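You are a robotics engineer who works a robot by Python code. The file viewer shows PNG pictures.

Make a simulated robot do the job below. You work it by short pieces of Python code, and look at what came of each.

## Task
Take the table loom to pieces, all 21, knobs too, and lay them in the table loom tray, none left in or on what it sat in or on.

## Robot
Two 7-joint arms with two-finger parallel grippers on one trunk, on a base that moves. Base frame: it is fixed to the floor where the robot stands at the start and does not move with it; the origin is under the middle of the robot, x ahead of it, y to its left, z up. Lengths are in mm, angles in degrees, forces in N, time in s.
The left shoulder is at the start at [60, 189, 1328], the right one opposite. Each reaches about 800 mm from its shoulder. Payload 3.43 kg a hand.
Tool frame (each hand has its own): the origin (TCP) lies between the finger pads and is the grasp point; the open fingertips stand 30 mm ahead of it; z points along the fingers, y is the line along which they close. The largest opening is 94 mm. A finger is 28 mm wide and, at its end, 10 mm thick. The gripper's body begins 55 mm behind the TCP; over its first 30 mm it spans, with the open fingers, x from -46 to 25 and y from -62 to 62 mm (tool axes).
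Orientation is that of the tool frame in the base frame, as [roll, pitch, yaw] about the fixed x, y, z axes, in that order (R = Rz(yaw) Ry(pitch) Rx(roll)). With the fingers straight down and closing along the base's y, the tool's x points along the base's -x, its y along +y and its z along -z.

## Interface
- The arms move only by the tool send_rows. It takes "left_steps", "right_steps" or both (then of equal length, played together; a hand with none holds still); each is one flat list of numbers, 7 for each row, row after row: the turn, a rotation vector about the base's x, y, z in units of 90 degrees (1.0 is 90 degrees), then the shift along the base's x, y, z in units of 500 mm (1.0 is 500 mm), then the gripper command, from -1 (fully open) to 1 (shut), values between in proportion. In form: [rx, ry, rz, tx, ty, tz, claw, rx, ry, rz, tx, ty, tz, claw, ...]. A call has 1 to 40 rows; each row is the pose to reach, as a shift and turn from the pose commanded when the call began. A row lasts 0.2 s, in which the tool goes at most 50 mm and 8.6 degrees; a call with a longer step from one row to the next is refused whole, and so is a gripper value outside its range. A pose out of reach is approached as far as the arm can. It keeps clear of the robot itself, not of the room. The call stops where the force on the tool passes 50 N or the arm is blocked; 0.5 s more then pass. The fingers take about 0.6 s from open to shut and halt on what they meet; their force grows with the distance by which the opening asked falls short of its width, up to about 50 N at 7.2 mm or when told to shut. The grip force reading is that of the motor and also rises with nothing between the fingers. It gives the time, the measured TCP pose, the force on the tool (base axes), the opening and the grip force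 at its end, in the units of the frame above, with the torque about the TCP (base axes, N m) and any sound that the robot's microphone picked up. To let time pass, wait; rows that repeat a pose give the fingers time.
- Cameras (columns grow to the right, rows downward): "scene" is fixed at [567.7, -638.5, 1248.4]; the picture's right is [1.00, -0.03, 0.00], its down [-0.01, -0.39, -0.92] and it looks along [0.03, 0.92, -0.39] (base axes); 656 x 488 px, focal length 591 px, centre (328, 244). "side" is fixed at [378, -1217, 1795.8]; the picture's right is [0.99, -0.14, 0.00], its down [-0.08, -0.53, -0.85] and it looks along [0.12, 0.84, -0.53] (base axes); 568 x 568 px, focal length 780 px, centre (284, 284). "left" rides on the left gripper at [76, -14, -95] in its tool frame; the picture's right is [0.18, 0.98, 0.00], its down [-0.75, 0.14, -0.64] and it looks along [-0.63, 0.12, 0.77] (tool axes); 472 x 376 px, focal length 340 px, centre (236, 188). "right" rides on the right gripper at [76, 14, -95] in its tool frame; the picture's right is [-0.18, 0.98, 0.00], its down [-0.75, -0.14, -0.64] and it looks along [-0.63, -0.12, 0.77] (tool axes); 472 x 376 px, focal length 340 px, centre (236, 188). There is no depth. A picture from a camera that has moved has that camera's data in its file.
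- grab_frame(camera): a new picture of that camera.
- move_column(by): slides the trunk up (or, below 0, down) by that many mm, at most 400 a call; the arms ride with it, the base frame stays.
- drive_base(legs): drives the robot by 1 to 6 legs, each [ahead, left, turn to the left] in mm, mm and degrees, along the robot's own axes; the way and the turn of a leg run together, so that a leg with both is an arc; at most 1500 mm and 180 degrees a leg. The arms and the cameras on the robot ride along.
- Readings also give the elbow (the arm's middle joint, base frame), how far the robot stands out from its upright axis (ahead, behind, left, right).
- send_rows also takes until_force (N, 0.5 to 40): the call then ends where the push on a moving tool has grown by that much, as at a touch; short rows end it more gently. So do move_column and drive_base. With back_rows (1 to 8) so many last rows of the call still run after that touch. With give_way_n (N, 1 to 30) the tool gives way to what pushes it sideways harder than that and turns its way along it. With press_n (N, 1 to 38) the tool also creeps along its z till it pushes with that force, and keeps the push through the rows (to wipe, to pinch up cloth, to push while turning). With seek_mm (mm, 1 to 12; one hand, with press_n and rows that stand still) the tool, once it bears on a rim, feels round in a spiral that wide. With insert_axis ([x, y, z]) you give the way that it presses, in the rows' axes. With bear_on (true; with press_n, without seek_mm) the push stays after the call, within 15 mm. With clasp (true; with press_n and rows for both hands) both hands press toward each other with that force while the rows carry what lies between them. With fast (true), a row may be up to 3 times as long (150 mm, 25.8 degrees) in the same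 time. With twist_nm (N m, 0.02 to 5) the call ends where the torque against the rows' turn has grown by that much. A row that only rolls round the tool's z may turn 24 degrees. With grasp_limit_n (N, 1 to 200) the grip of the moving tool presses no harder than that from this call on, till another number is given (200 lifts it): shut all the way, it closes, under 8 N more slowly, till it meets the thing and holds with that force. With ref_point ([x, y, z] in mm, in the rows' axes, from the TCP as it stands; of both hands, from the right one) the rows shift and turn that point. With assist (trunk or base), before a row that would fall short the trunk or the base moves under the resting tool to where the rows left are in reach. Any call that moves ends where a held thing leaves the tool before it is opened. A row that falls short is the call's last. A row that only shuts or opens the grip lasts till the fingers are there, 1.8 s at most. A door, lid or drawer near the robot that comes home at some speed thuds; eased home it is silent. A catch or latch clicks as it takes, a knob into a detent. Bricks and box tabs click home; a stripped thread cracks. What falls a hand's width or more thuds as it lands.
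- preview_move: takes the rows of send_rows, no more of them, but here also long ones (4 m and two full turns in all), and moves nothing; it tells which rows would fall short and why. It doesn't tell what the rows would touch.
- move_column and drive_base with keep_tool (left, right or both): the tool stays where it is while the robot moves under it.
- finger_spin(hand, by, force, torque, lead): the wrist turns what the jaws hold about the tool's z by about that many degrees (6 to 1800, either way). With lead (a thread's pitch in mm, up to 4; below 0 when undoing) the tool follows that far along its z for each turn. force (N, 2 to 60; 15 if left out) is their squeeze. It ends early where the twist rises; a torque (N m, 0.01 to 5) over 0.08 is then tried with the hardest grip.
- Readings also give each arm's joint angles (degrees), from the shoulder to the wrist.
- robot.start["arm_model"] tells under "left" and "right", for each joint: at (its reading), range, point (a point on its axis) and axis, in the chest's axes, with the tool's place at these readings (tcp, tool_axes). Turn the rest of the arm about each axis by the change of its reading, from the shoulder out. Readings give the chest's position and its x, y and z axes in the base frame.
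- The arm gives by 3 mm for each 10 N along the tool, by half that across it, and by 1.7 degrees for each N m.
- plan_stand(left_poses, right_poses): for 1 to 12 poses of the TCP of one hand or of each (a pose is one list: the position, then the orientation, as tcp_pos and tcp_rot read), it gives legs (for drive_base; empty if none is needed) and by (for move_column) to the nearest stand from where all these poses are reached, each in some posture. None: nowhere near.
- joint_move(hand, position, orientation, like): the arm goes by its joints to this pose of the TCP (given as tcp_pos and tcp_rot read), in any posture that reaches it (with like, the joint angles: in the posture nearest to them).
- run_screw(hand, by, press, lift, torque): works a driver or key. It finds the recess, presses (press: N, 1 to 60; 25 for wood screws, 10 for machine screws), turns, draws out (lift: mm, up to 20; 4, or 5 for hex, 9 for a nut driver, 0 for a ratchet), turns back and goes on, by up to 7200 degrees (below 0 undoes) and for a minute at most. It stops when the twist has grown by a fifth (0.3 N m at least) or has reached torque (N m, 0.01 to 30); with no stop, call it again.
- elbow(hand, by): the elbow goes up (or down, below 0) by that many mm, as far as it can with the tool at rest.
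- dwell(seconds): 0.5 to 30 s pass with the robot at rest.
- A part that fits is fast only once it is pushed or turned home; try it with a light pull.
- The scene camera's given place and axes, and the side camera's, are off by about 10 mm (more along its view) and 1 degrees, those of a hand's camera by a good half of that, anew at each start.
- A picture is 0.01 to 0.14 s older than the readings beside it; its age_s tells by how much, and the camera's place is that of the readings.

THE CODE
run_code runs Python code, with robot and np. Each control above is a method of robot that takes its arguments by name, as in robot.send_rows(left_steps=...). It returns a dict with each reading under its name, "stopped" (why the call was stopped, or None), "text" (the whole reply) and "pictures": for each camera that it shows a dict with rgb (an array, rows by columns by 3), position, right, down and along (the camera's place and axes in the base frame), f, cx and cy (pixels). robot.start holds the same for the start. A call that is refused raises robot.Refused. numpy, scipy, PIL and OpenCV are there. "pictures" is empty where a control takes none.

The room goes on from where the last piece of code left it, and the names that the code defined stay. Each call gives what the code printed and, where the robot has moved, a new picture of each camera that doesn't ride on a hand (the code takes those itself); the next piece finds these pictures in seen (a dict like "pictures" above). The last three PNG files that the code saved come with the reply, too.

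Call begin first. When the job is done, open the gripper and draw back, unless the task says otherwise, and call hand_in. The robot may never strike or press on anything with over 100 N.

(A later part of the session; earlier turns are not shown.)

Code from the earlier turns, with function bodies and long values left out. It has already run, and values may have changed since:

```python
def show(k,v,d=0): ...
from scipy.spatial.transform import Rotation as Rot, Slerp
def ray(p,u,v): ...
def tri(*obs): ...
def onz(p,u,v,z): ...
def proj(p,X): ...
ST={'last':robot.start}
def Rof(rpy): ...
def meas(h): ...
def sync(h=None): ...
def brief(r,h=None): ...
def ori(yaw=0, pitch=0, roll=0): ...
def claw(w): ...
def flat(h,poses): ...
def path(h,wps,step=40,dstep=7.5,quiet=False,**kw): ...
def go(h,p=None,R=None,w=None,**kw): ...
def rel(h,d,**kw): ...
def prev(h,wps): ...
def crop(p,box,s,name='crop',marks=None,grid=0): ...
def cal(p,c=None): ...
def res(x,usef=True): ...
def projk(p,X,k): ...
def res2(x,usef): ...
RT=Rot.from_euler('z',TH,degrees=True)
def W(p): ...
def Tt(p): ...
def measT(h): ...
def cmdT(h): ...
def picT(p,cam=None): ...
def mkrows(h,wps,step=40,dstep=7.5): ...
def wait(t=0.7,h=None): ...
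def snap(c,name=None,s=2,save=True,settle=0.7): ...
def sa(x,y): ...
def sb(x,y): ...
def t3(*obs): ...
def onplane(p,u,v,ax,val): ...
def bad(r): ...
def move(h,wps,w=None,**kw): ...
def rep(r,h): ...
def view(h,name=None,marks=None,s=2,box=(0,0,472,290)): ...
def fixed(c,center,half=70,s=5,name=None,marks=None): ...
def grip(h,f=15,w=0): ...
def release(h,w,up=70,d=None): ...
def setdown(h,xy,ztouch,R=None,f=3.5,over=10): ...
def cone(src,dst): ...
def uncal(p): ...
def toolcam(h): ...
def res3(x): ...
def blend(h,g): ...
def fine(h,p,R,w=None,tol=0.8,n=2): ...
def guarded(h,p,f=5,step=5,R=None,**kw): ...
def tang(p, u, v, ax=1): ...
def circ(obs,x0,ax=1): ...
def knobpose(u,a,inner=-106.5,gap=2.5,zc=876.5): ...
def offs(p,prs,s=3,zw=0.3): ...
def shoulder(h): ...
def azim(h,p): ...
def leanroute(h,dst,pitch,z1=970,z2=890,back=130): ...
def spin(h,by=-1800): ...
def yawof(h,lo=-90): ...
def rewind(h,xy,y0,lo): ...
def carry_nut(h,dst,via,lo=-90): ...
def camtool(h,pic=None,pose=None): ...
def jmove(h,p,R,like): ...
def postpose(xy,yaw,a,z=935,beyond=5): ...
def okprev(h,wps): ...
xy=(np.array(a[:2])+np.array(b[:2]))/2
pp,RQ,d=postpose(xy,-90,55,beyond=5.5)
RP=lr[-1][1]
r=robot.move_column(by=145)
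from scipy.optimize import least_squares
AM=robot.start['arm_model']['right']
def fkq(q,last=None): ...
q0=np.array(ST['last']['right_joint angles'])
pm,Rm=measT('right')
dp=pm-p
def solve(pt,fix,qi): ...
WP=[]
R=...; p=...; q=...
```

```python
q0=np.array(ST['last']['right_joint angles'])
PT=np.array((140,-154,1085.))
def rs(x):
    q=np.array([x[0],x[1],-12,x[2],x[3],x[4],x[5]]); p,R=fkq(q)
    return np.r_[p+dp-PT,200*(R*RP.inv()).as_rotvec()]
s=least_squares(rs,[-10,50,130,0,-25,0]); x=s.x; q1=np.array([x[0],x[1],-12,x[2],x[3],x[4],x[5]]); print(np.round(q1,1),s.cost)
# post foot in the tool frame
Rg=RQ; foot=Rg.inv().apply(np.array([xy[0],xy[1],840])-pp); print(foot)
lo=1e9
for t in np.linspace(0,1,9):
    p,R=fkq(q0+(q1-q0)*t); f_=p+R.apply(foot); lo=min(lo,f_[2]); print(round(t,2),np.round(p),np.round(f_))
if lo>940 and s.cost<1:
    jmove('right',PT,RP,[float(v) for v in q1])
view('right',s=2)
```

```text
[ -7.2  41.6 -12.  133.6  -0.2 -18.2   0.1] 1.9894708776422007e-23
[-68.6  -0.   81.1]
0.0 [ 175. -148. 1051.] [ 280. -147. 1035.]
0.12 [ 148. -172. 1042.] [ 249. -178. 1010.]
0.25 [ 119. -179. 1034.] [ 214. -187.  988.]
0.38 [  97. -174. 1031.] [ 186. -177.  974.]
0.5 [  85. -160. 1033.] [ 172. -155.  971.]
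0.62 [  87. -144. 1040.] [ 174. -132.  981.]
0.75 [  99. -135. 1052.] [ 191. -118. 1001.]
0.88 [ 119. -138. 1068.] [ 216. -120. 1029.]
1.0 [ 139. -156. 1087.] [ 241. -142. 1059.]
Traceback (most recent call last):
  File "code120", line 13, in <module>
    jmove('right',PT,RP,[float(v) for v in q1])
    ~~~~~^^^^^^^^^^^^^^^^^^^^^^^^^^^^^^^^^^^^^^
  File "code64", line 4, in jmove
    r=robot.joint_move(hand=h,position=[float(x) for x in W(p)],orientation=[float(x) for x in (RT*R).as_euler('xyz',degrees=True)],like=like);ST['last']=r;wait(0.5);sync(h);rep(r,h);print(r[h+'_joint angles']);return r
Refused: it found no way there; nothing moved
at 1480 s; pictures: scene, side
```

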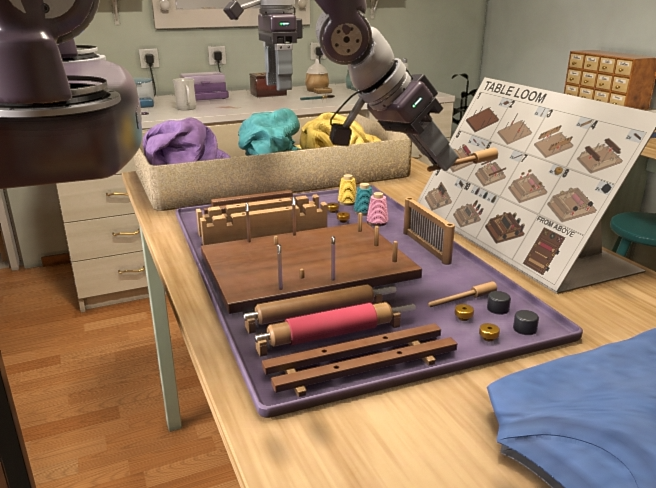

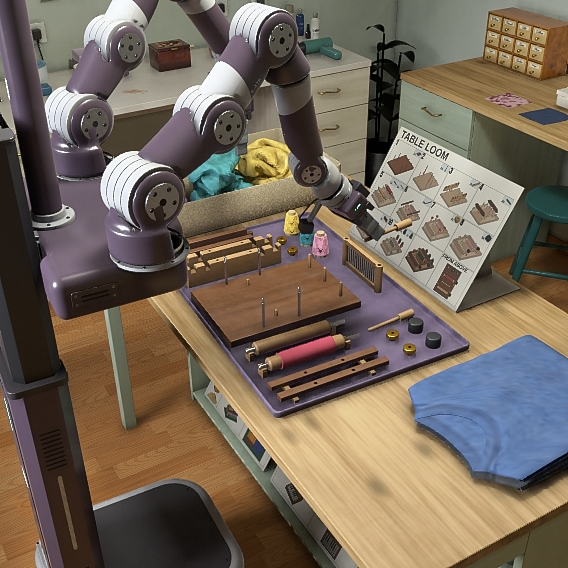

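```python
q0=np.array(ST['last']['right_joint angles'])
qa=np.array([-7.2,41.6,-14,131,-140,20,145.])
qb=np.array([-7.2,41.6,-14,131,0,20,0.])
Q=[q0+(qa-q0)*t for t in (0.33,0.66,1)]+[qa+(qb-qa)*t for t in np.linspace(0,1,15)[1:]]
WP=[]
for q in Q:
    p,R=fkq(q); WP.append((p+dp,R)); print(np.round(p+dp),np.round(p+dp+R.apply(foot)))
ok=okprev('right',WP)
if ok and min((p+R.apply(foot))[2] for p,R in WP)>950:
    move('right',WP,step=15)
    wait(0.5)
    rep(ST['last'],'right'); print(ST['last']['right_joint angles'], ST['last']['chest position'])
```

```text
[ 174. -164. 1069.] [ 278. -167. 1051.]
[ 169. -181. 1088.] [ 274. -187. 1068.]
[ 163. -197. 1107.] [ 267. -205. 1085.]
[ 157. -206. 1103.] [ 259. -218. 1079.]
[ 148. -214. 1100.] [ 249. -229. 1071.]
[ 139. -221. 1096.] [ 238. -238. 1062.]
[ 128. -225. 1091.] [ 225. -244. 1052.]
[ 117. -228. 1087.] [ 211. -248. 1042.]
[ 106. -228. 1083.] [ 197. -248. 1032.]
[  94. -227. 1078.] [ 182. -246. 1022.]
[  83. -223. 1074.] [ 168. -240. 1013.]
[  73. -217. 1071.] [ 155. -232. 1004.]
[  64. -209. 1067.] [ 142. -221.  996.]
[  56. -200. 1065.] [ 132. -208.  990.]
[  50. -190. 1063.] [ 123. -192.  986.]
[  46. -179. 1062.] [ 117. -175.  983.]
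[  43. -167. 1062.] [ 113. -158.  982.]
every row is in reach
R [  41.3 -168.4 1060.8] rpy [-0.2 -1.4  7.4] F [-0.2  0.3 -0.6] T [-0.02, 0.04, 0.0] w 6.7 gf 32.0 t 1485.9  
[-7.3, 40.6, -12.4, 130.8, -1.0, 19.4, 0.9] [199.0, 76.4, 1263.8]
at 1486 s; pictures: scene, side
```

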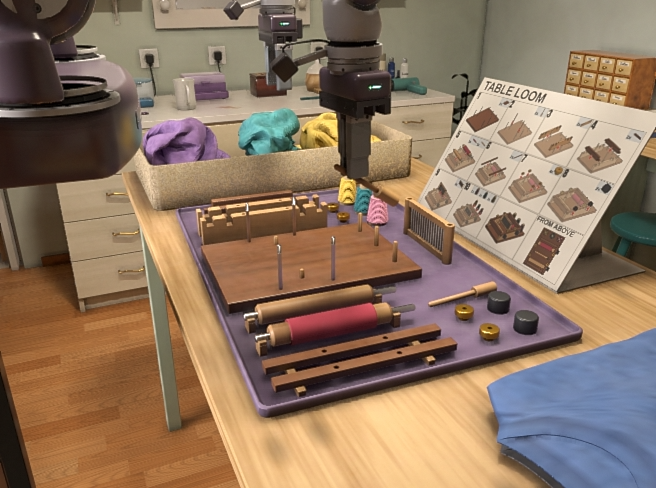

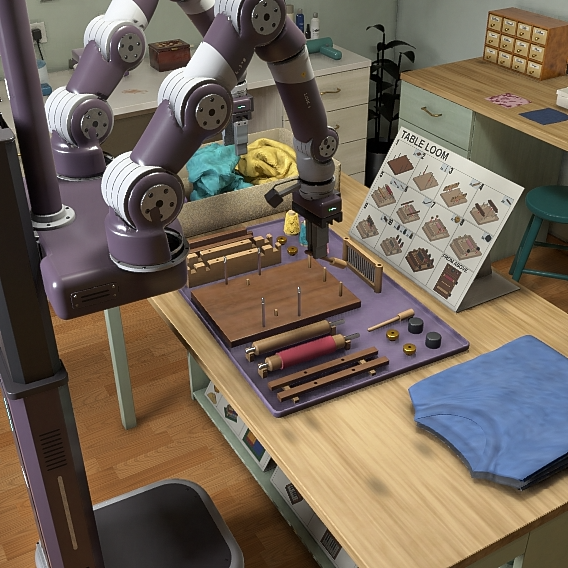

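```python
q0=np.array(ST['last']['right_joint angles'])
qa=q0.copy(); qa[4]=0; qa[6]=0
WP=[]
for j6 in (14,7,0,-7,-14,-20):
    q=qa.copy(); q[5]=j6; p,R=fkq(q); WP.append((p+dp,R))
if okprev('right',WP):
    move('right',WP,step=40)
    wait(0.5)
    rep(ST['last'],'right'); print(ST['last']['right_joint angles'], ST['last']['chest position'])
print(okprev('right',[((160,-151.5,1000),RP),((172,-150,900),RP),((172,-150,852),RP)]))
```

```text
every row is in reach
R [ 169.1 -149.7 1109.6] rpy [  0.1 -41.1   7.5] F [ 0.2 -0.2 -0.5] T [-0.01, 0.01, -0.06] w 6.7 gf 32.2 t 1488.1  
[-7.2, 39.5, -10.0, 129.9, -0.3, -20.7, 0.3] [199.1, 76.4, 1263.8]
every row is in reach
True
at 1488 s; pictures: scene, side
```

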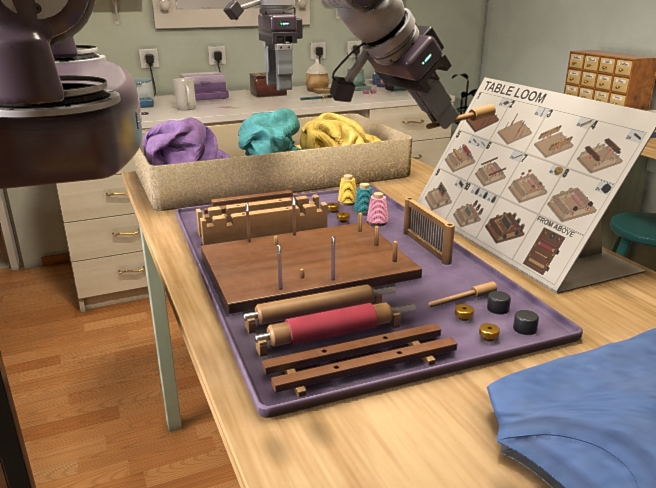

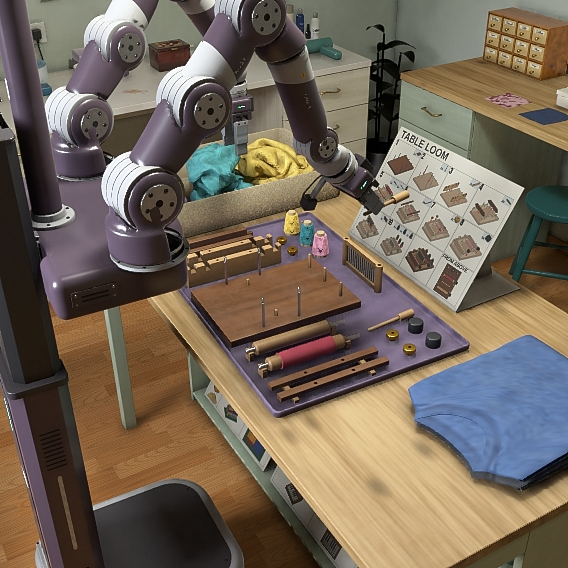

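```python
LX=(170,-151)
move('right',[((160,-152,1000),RP),((LX[0],LX[1],900),RP)],step=15)
print(ST['last']['right_joint angles'])
r=guarded('right',(LX[0],LX[1],876),3,step=3)
if not bad(r):
    fine('right',(LX[0],LX[1],874),RP)
view('right',s=2)
fixed('scene',(140,-150,860),half=110,s=4)
fixed('side',(140,-150,860),half=90,s=5)
```

```text
[-7.0, 70.1, -0.7, 108.5, -0.5, -33.3, 0.2]
R [ 170.2 -149.5  880.3] rpy [  0.2 -35.3   7.5] F [0.4 0.3 0.5] T [0.02, 0.02, -0.03] w 6.7 gf 31.9 t 1494.0  
R [ 170.6 -151.   873.4] rpy [ -0.1 -34.8   7.3] F [-0.  -0.4  0.2] T [0.01, -0.03, -0.02] w 6.7 gf 32.5 t 1496.8
at 1497 s; pictures: scene, side, right.png, scene.png, side.png
```

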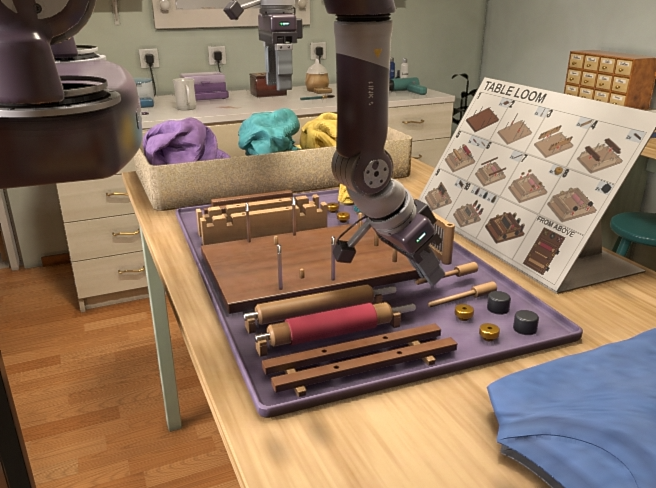

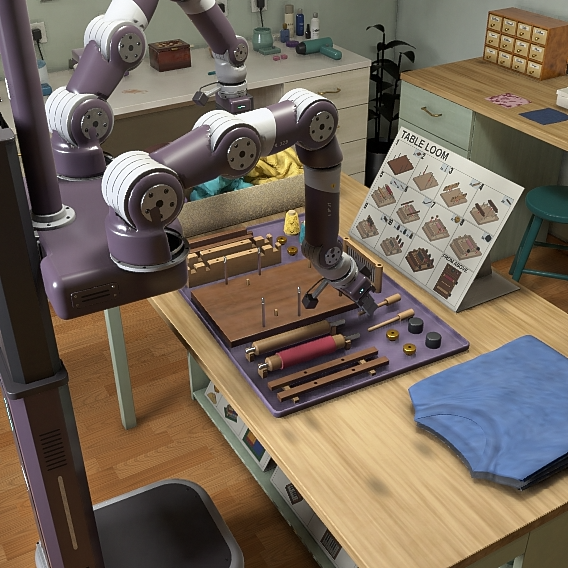

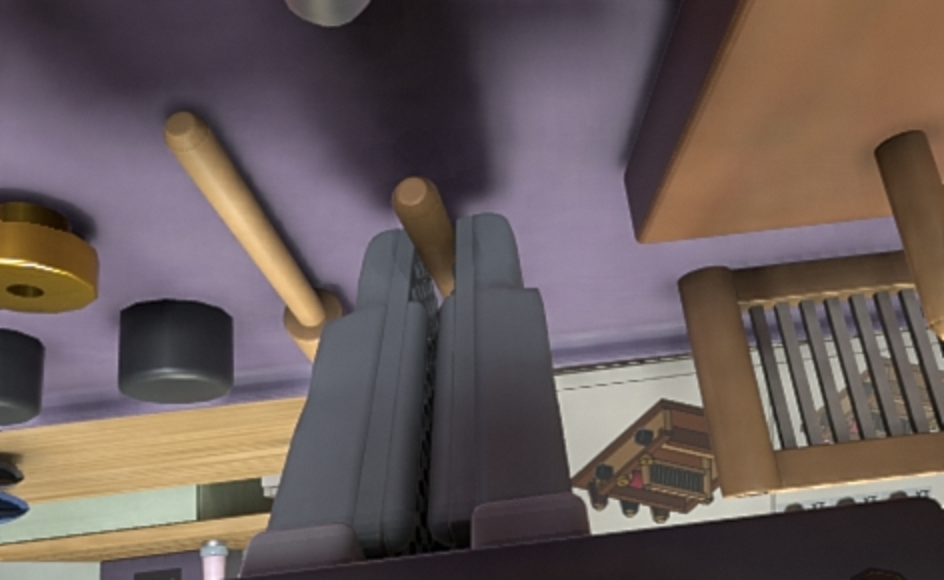

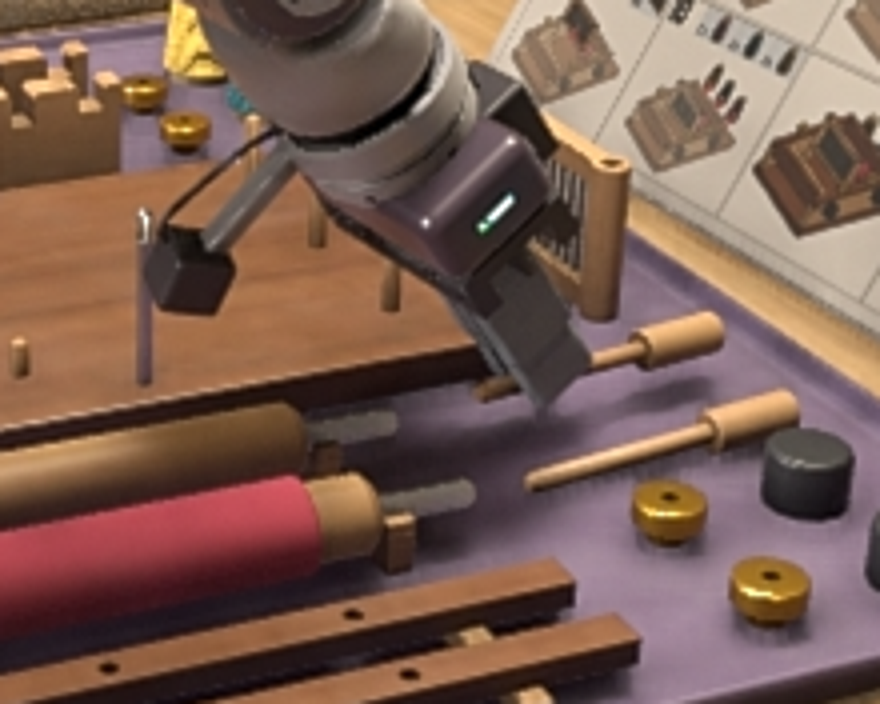

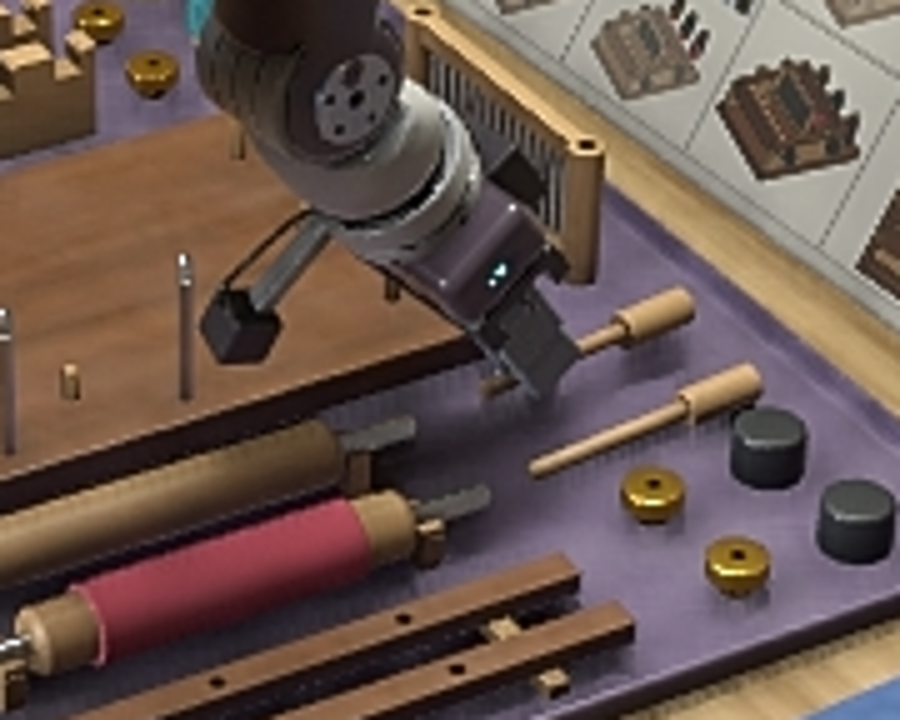

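```python
c=cmdT('right')[0]
r=guarded('right',(c[0],c[1],853),3,step=1.5)
wait(0.5); rep(ST['last'],'right')
view('right',s=2)
fixed('scene',(180,-150,850),half=80,s=6)
```

```text
R [ 170.4 -152.1  856.7] rpy [ -0.2 -34.8   7.3] F [-0.   0.2  0.1] T [0.01, 0.01, 0.02] w 6.7 gf 32.5 t 1500.5 STOP:stopped in row 14 (right hand): the force on the tool changed by as much as was asked 
R [ 170.5 -152.   856.7] rpy [ -0.1 -34.9   7.3] F [-0.7  0.5 -0.3] T [-0.02, -0.0, 0.04] w 6.7 gf 32.2 t 1501.0
at 1502 s; pictures: scene, side, right.png, scene.png
```

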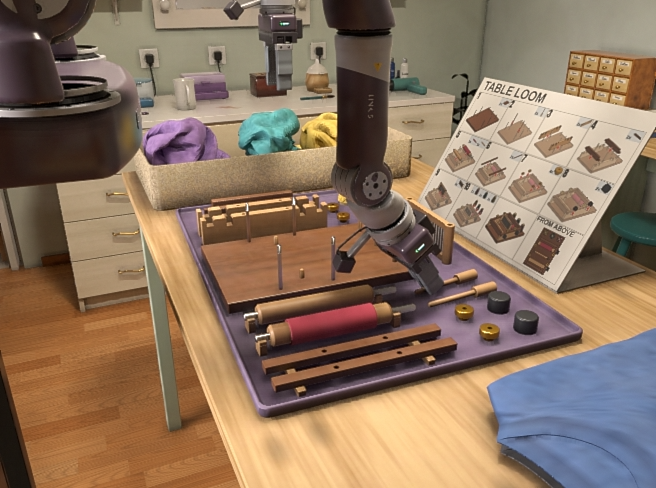

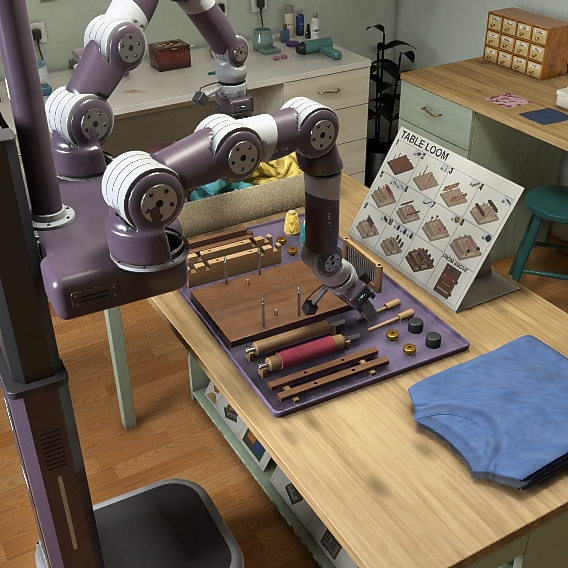

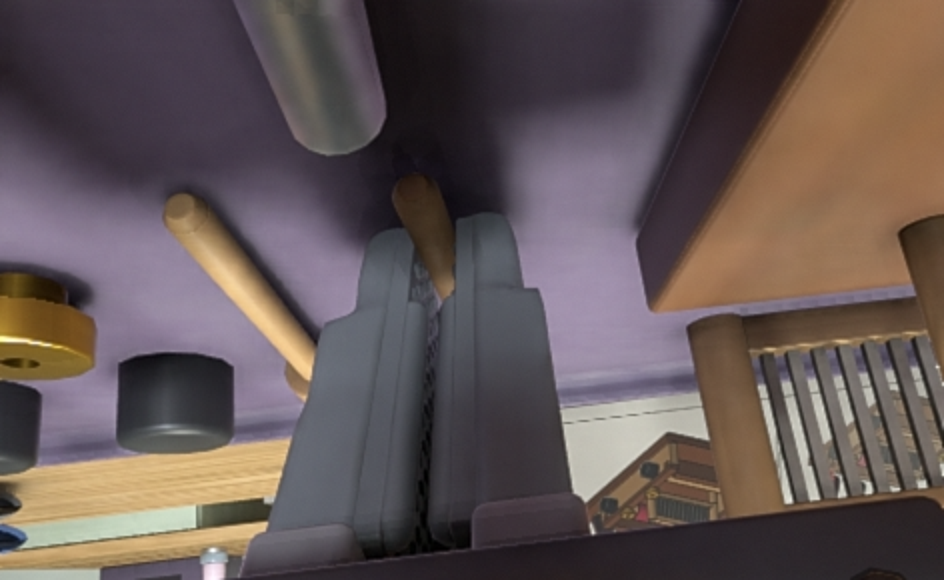

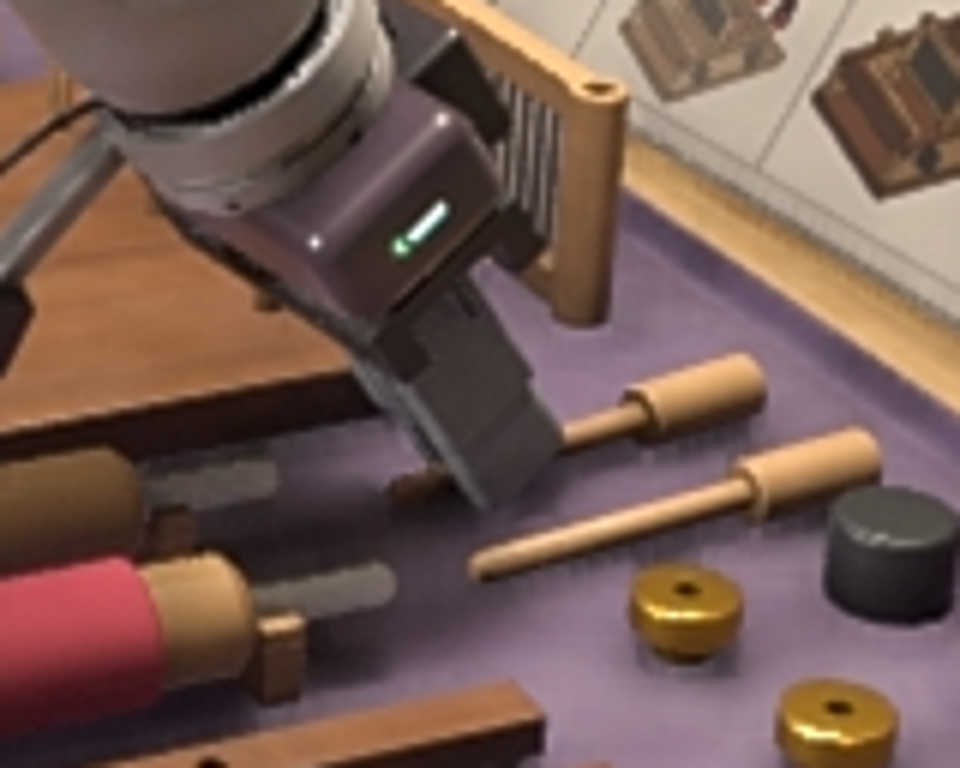

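```python
release('right',18,up=60)
wp=[((160,-152,1000),RP),((150,-152.5,1085),RP)]
if okprev('right',wp): move('right',wp,step=20)
wait(1.0)
print(ST['last']['right_joint angles'], ST['last']['text'][-400:])
fixed('scene',(200,-170,840),half=100,s=5)
fixed('side',(200,-170,840),half=80,s=6)
```

```text
R [ 170.8 -152.5  857.2] rpy [ -0.2 -34.9   7.3] F [-0.1 -0.2 -0.5] T [-0.05, 0.04, 0.01] w 18.6 gf 0.0 t 1502.8  
R [ 169.8 -152.5  915.3] rpy [ -0.2 -34.8   7.3] F [-0.2 -0.3  1.9] T [-0.02, -0.0, 0.01] w 18.6 gf 0.0 t 1506.0  
every row is in reach
[-7.4, 37.6, -2.9, 126.5, -0.4, -16.3, 0.8] t_gripper_width: 18.6
right_grasp_force: 0.1
right_joint angles: [-7.4, 37.6, -2.9, 126.5, -0.4, -16.3, 0.8]
right_elbow: [510.5, 12.2, 1501.2]
trunk travel left (down, up): [-836.0, 154.0]
robot x, y, heading: [197.7, 76.2, 19.5]
stands out: [542.0, 260.0, 361.0, 266.0]
chest position: [200.6, 76.0, 1263.3]
chest axes: [[0.9445, 0.3284, -0.0019], [-0.3284, 0.9445, -0.0005], [0.0016, 0.0011, 1.0]]
at 1509 s; pictures: scene, side, scene.png, side.png
```

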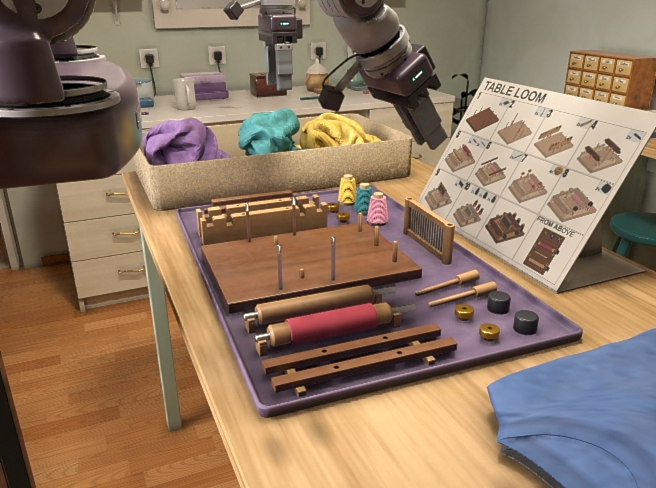

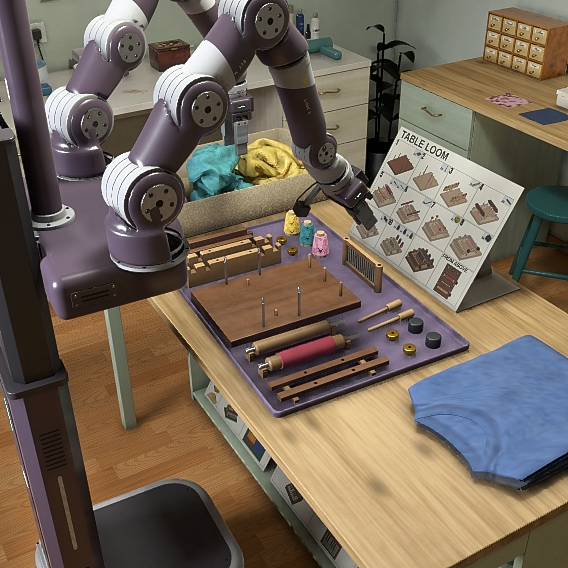

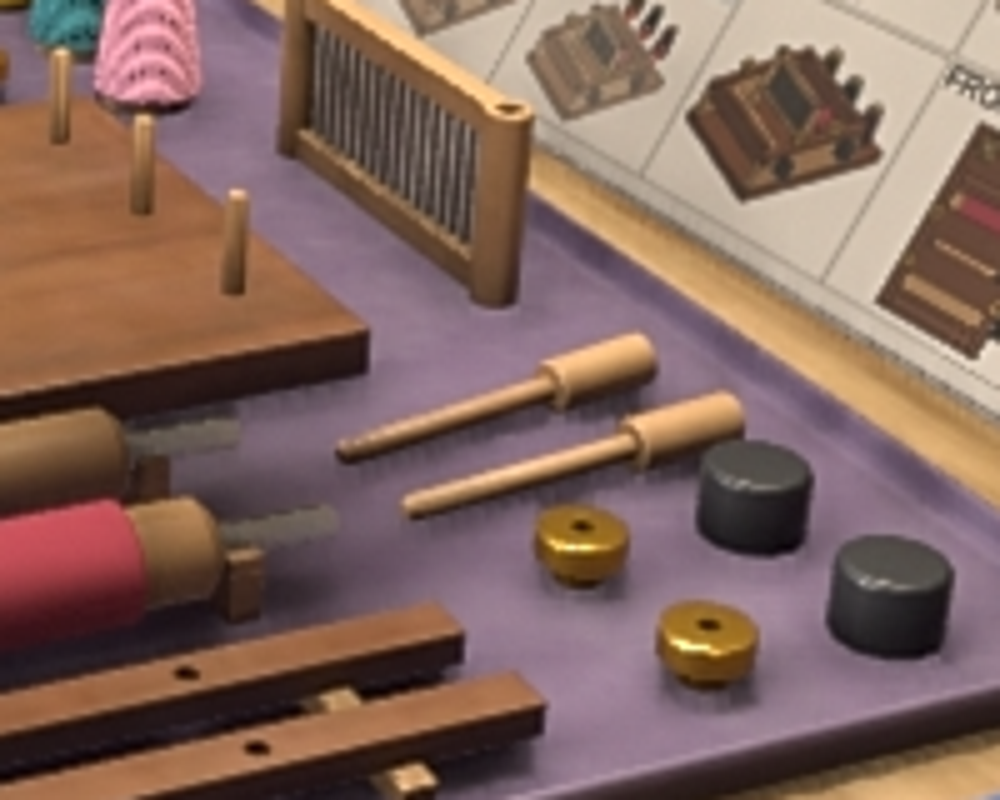

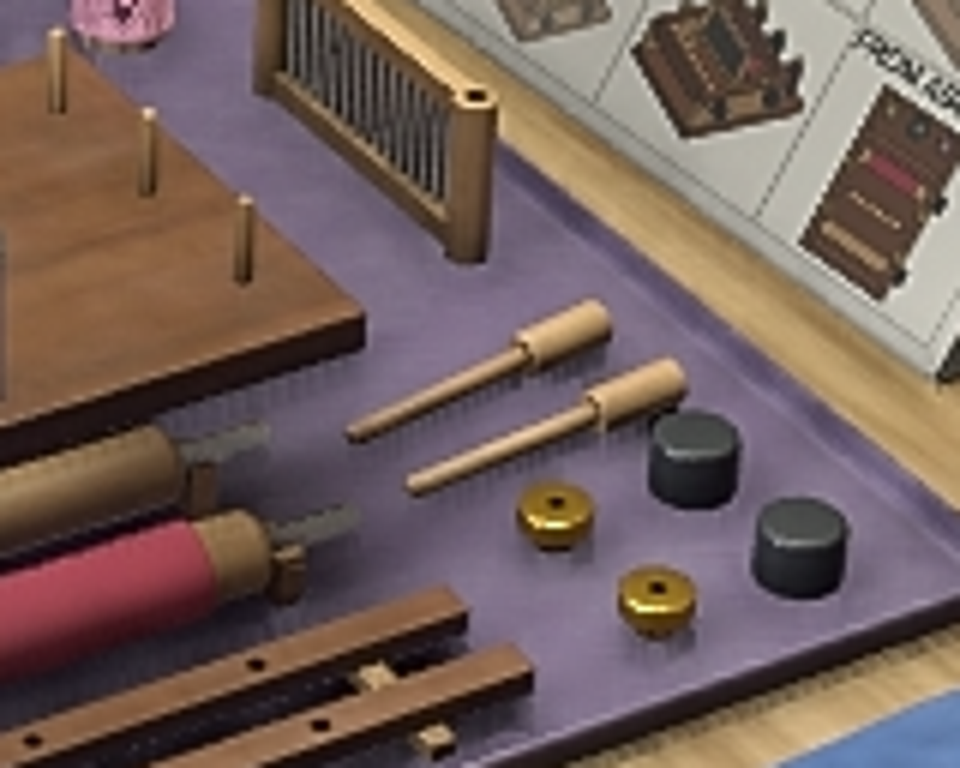

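```python
q0=np.array(ST['last']['right_joint angles'])
qa=q0.copy(); qa[4]=0; qa[6]=0
WP=[]
for j6 in (-14,-7,0,7,14,20):
    q=qa.copy(); q[5]=j6; p,R=fkq(q); WP.append((p+dp,R,94))
if okprev('right',WP):
    move('right',WP,step=40)
print(ST['last']['right_joint angles'], measT('right')[0])
wp=[((10,-190,1110),ori(0),94)]
if okprev('right',wp): move('right',wp,step=25)
wp=[((30,215,1110),ori(0),94)]
if okprev('left',wp): move('left',wp,step=25)
wait(0.5)
view('right',s=2,box=(0,0,472,376))
view('left',s=2,box=(0,0,472,376))
```

```text
every row is in reach
[-6.7, 37.6, -2.6, 126.7, 0.6, 19.2, -1.7] [  30.5 -171.4 1047.6]
every row is in reach
every row is in reach
at 1515 s; pictures: scene, side, right.png, left.png
```

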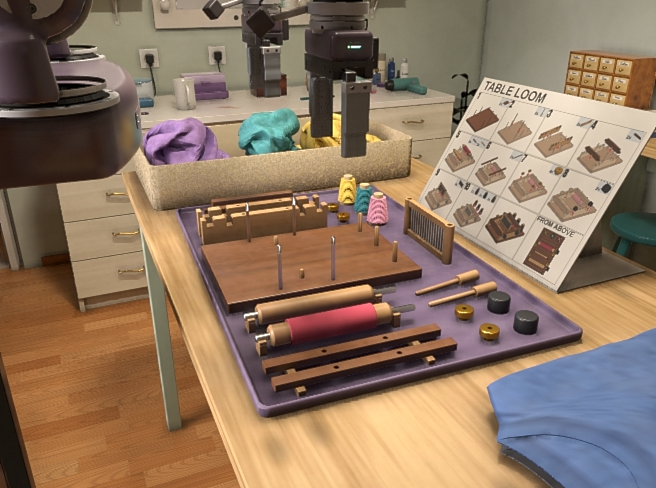

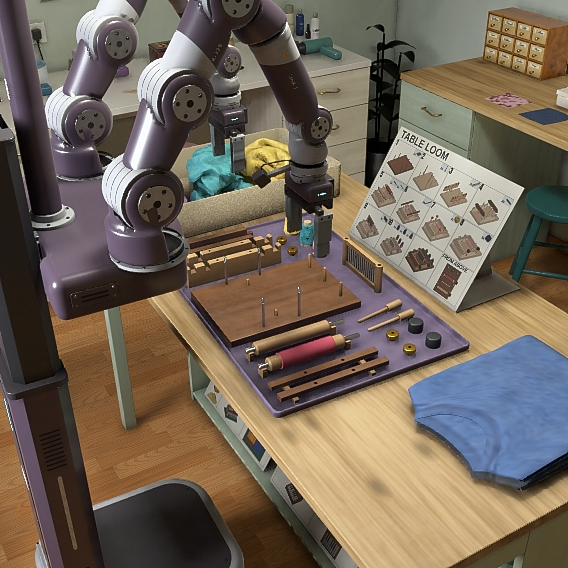

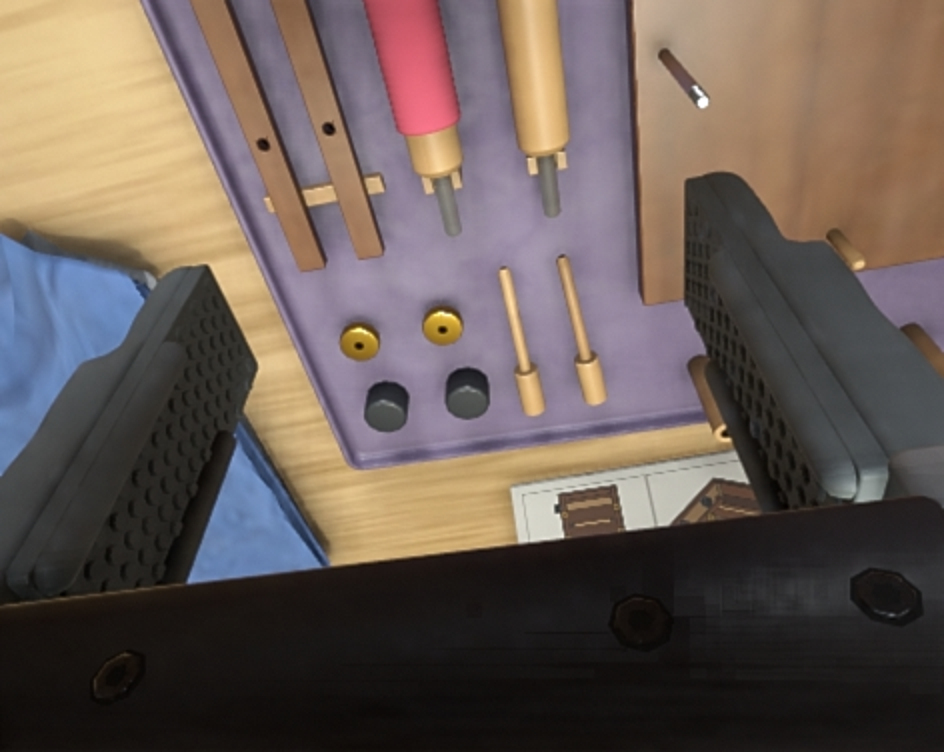

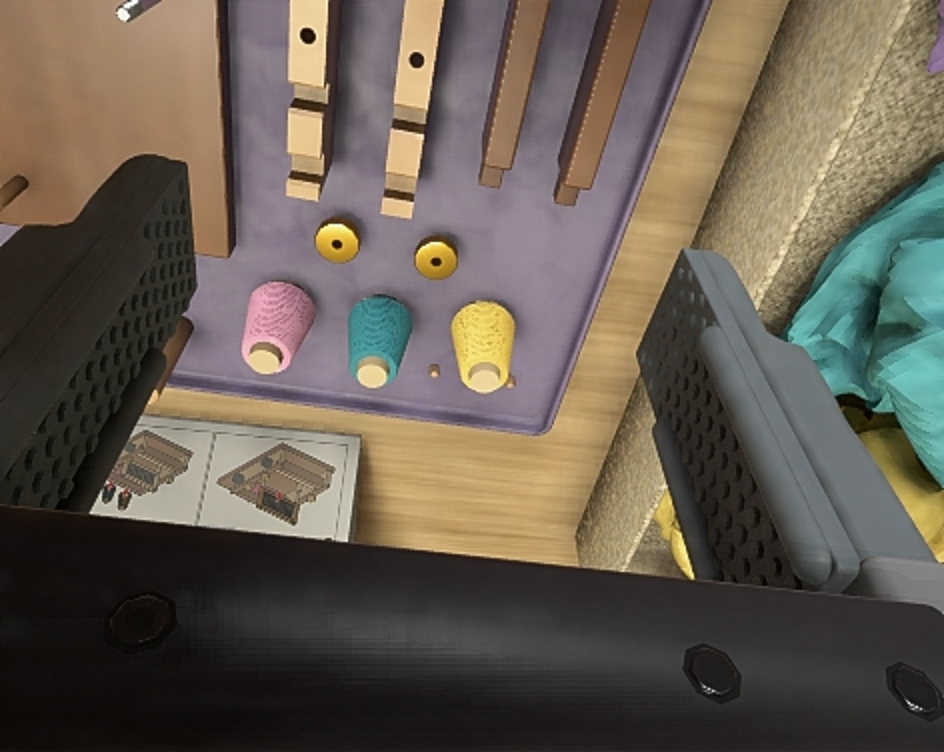

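```python
from PIL import Image
wp=[((-90,215,1110),ori(0,-22),94)]
if okprev('left',wp): move('left',wp,step=25)
wp=[((-90,-215,1110),ori(0,-22),94)]
if okprev('right',wp): move('right',wp,step=25)
wait(2.0)
def pic(c):
    r=robot.grab_frame(camera=c); return r['pictures'][c]['rgb']
a=np.hstack([pic('right')[:290],pic('left')[:290]])
Image.fromarray(a).resize((a.shape[1]*3//2,a.shape[0]*3//2),Image.LANCZOS).save('hands.png')
for c in ('scene','side'):
    Image.fromarray(np.hstack([robot.start['pictures'][c]['rgb'],pic(c)])).save(c+'_cmp.png')
print(measT('left')[0],measT('right')[0])
```

```text
every row is in reach
every row is in reach
[ -90.6  214.9 1111.7] [ -90.3 -214.9 1109.4]
at 1520 s; pictures: scene, side, hands.png, scene_cmp.png, side_cmp.png
```

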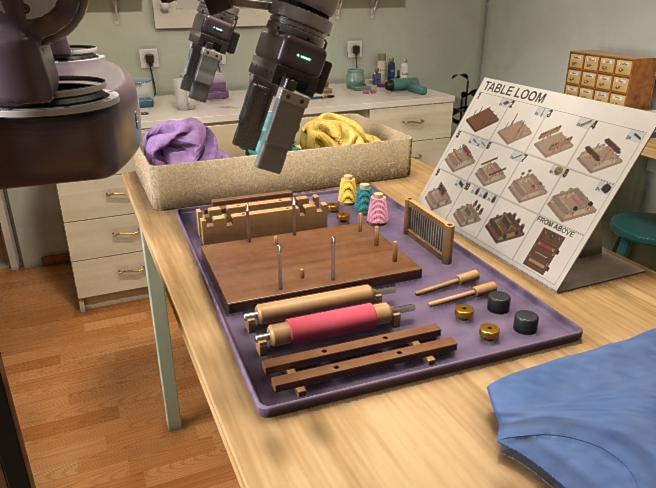

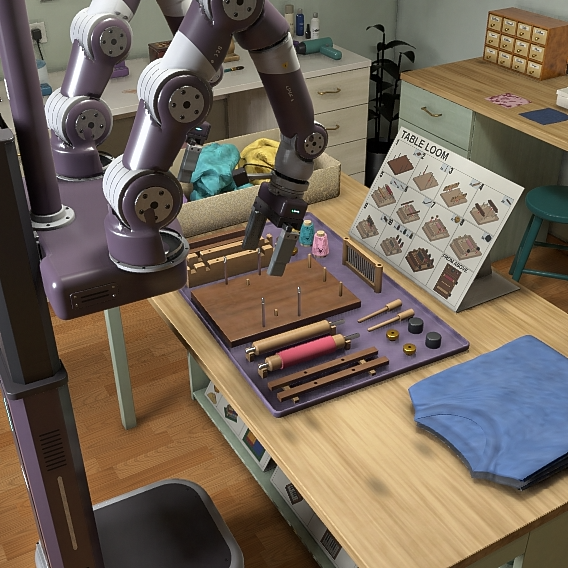

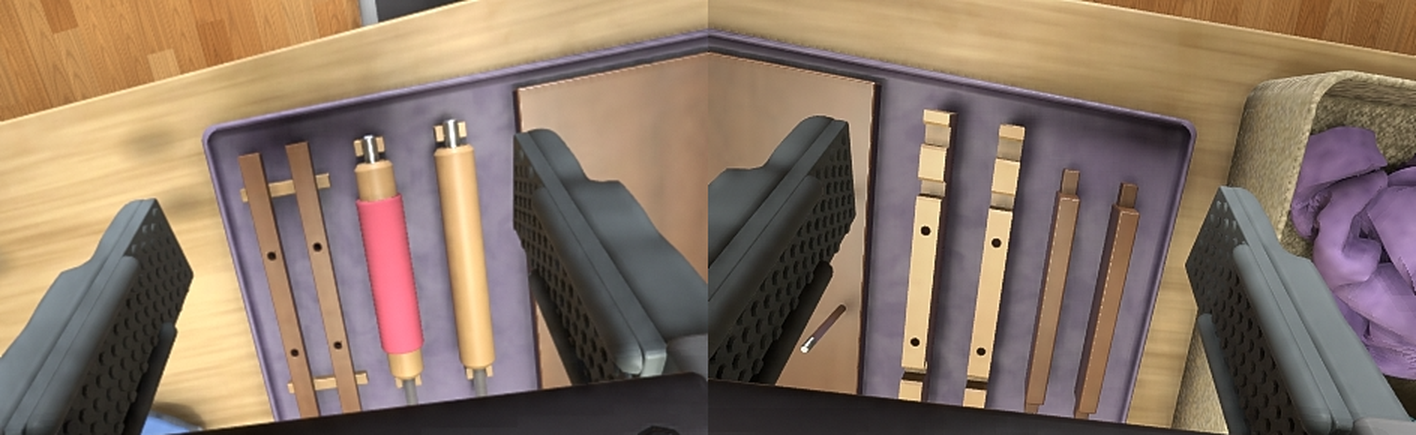

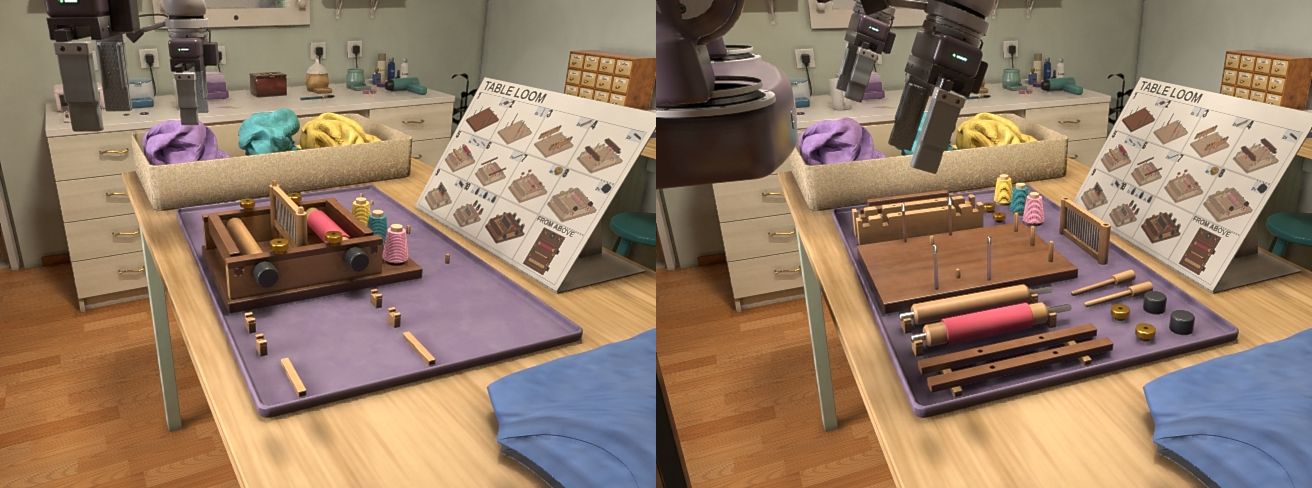

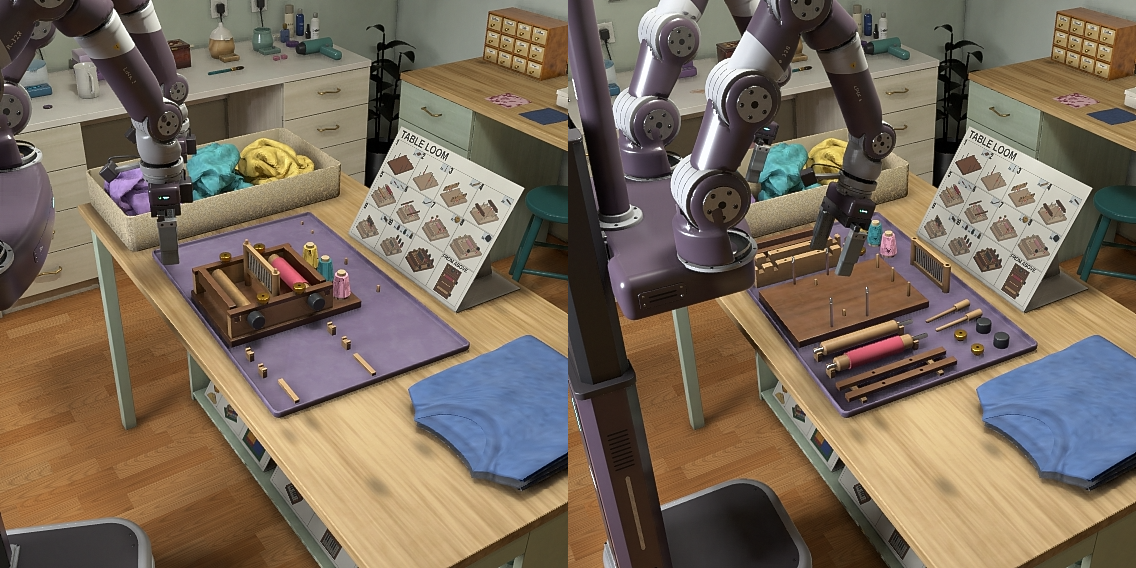

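```python
r=robot.drive_base(legs=[[-200,0,0]]); ST['last']=r
print(r['stopped']); 
r=robot.dwell(seconds=2); ST['last']=r; sync()
print(r['text'])
fixed('scene',(60,0,840),half=250,s=3)
```

```text
None
time_s: 1524.0
left_tcp_pos: [185.0, 322.7, 1110.9]
left_tcp_rot: [-180.0, -22.1, -160.7]
left_contact_force: [0.3, -0.4, 0.5]
left_mean force: [0.02, 0.03, 0.04]
left_torque: [0.01, 0.01, -0.01]
left_gripper_width: 93.7
left_grasp_force: 0.0
left_joint angles: [9.5, 26.1, -4.8, 137.3, -5.2, 43.2, -5.0]
left_elbow: [139.2, 286.3, 1542.6]
right_tcp_pos: [327.5, -82.7, 1109.2]
right_tcp_rot: [-179.7, -22.0, -161.0]
right_contact_force: [-0.1, -0.5, -0.8]
right_mean force: [-0.02, -0.04, 0.11]
right_torque: [-0.02, 0.01, 0.02]
right_gripper_width: 94.0
right_grasp_force: 0.0
right_joint angles: [0.9, 24.5, -2.1, 137.0, -0.7, 42.3, 0.0]
right_elbow: [276.4, -101.3, 1543.2]
trunk travel left (down, up): [-836.0, 154.0]
robot x, y, heading: [6.7, 13.6, 19.2]
stands out: [398.0, 262.0, 299.0, 266.0]
chest position: [8.0, 9.8, 1264.2]
chest axes: [[0.944, 0.33, -0.0013], [-0.33, 0.944, -0.0001], [0.0011, 0.0006, 1.0]]
at 1524 s; pictures: scene, side, scene.png
```

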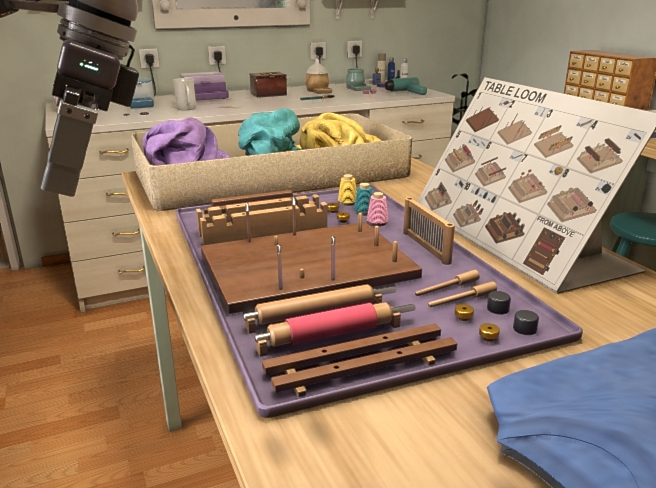

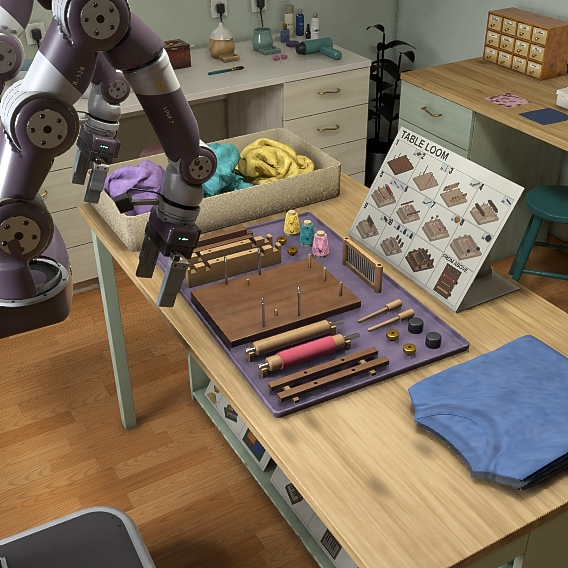

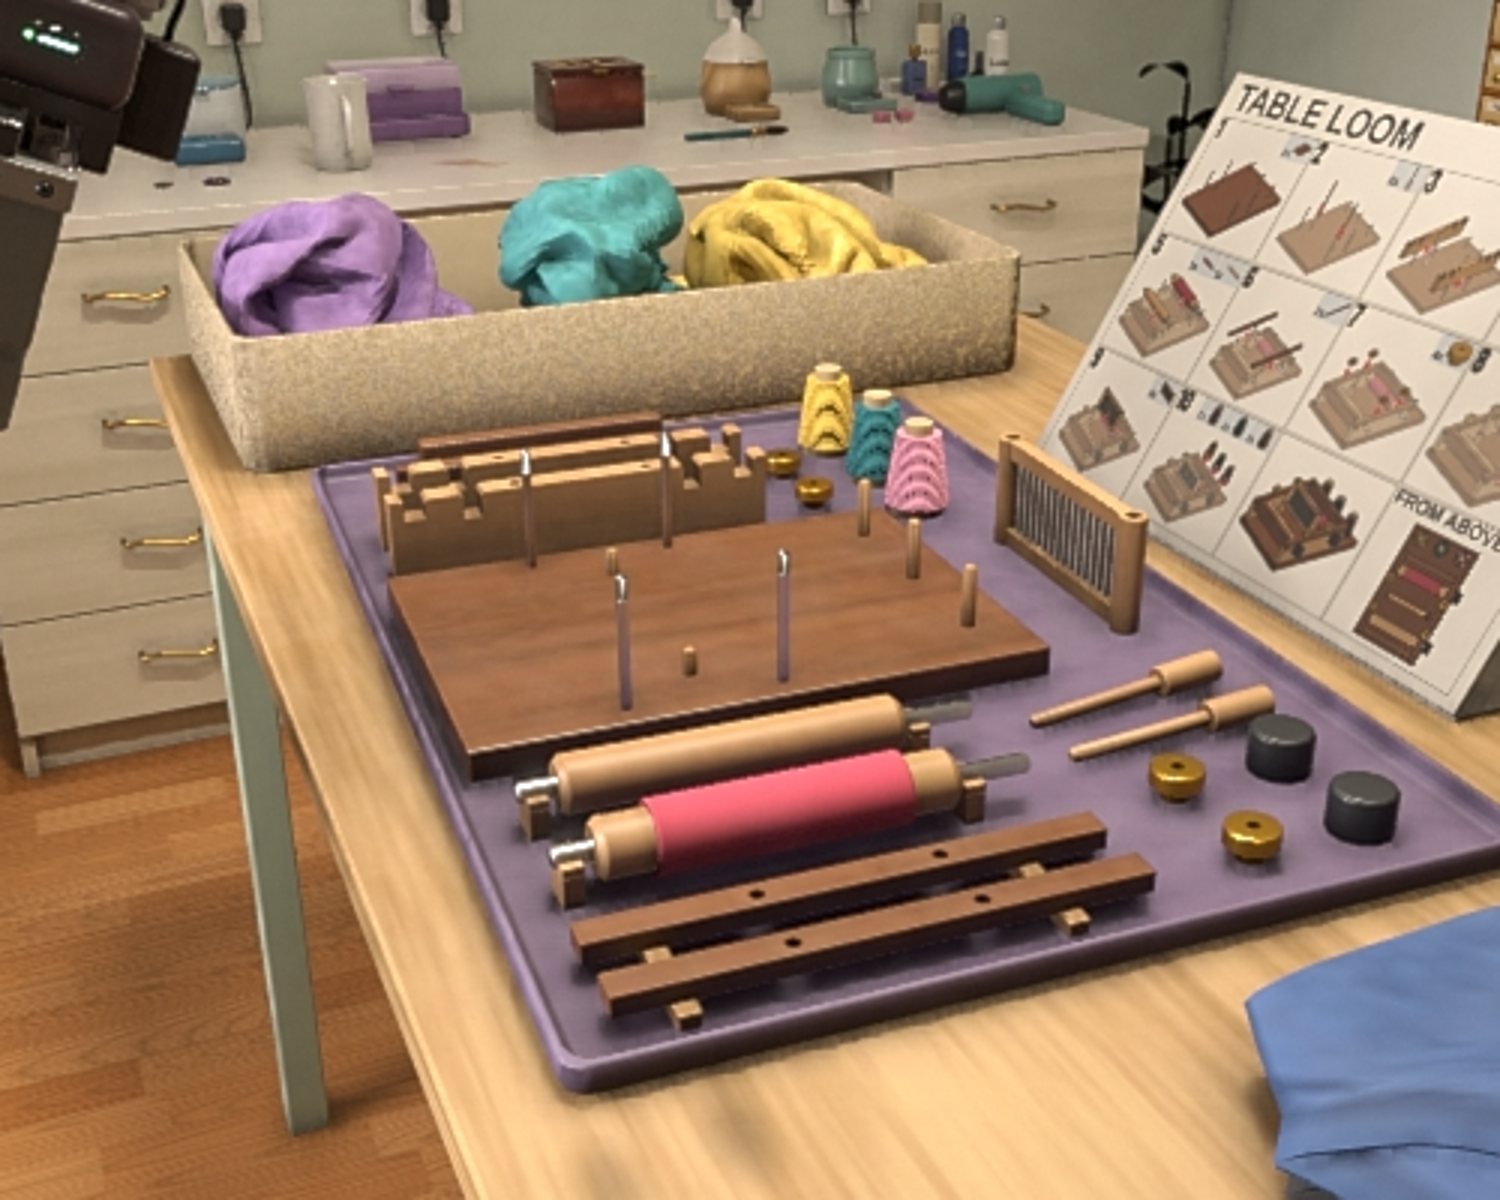

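Request:
hand_in()

```text
Handed in.
```

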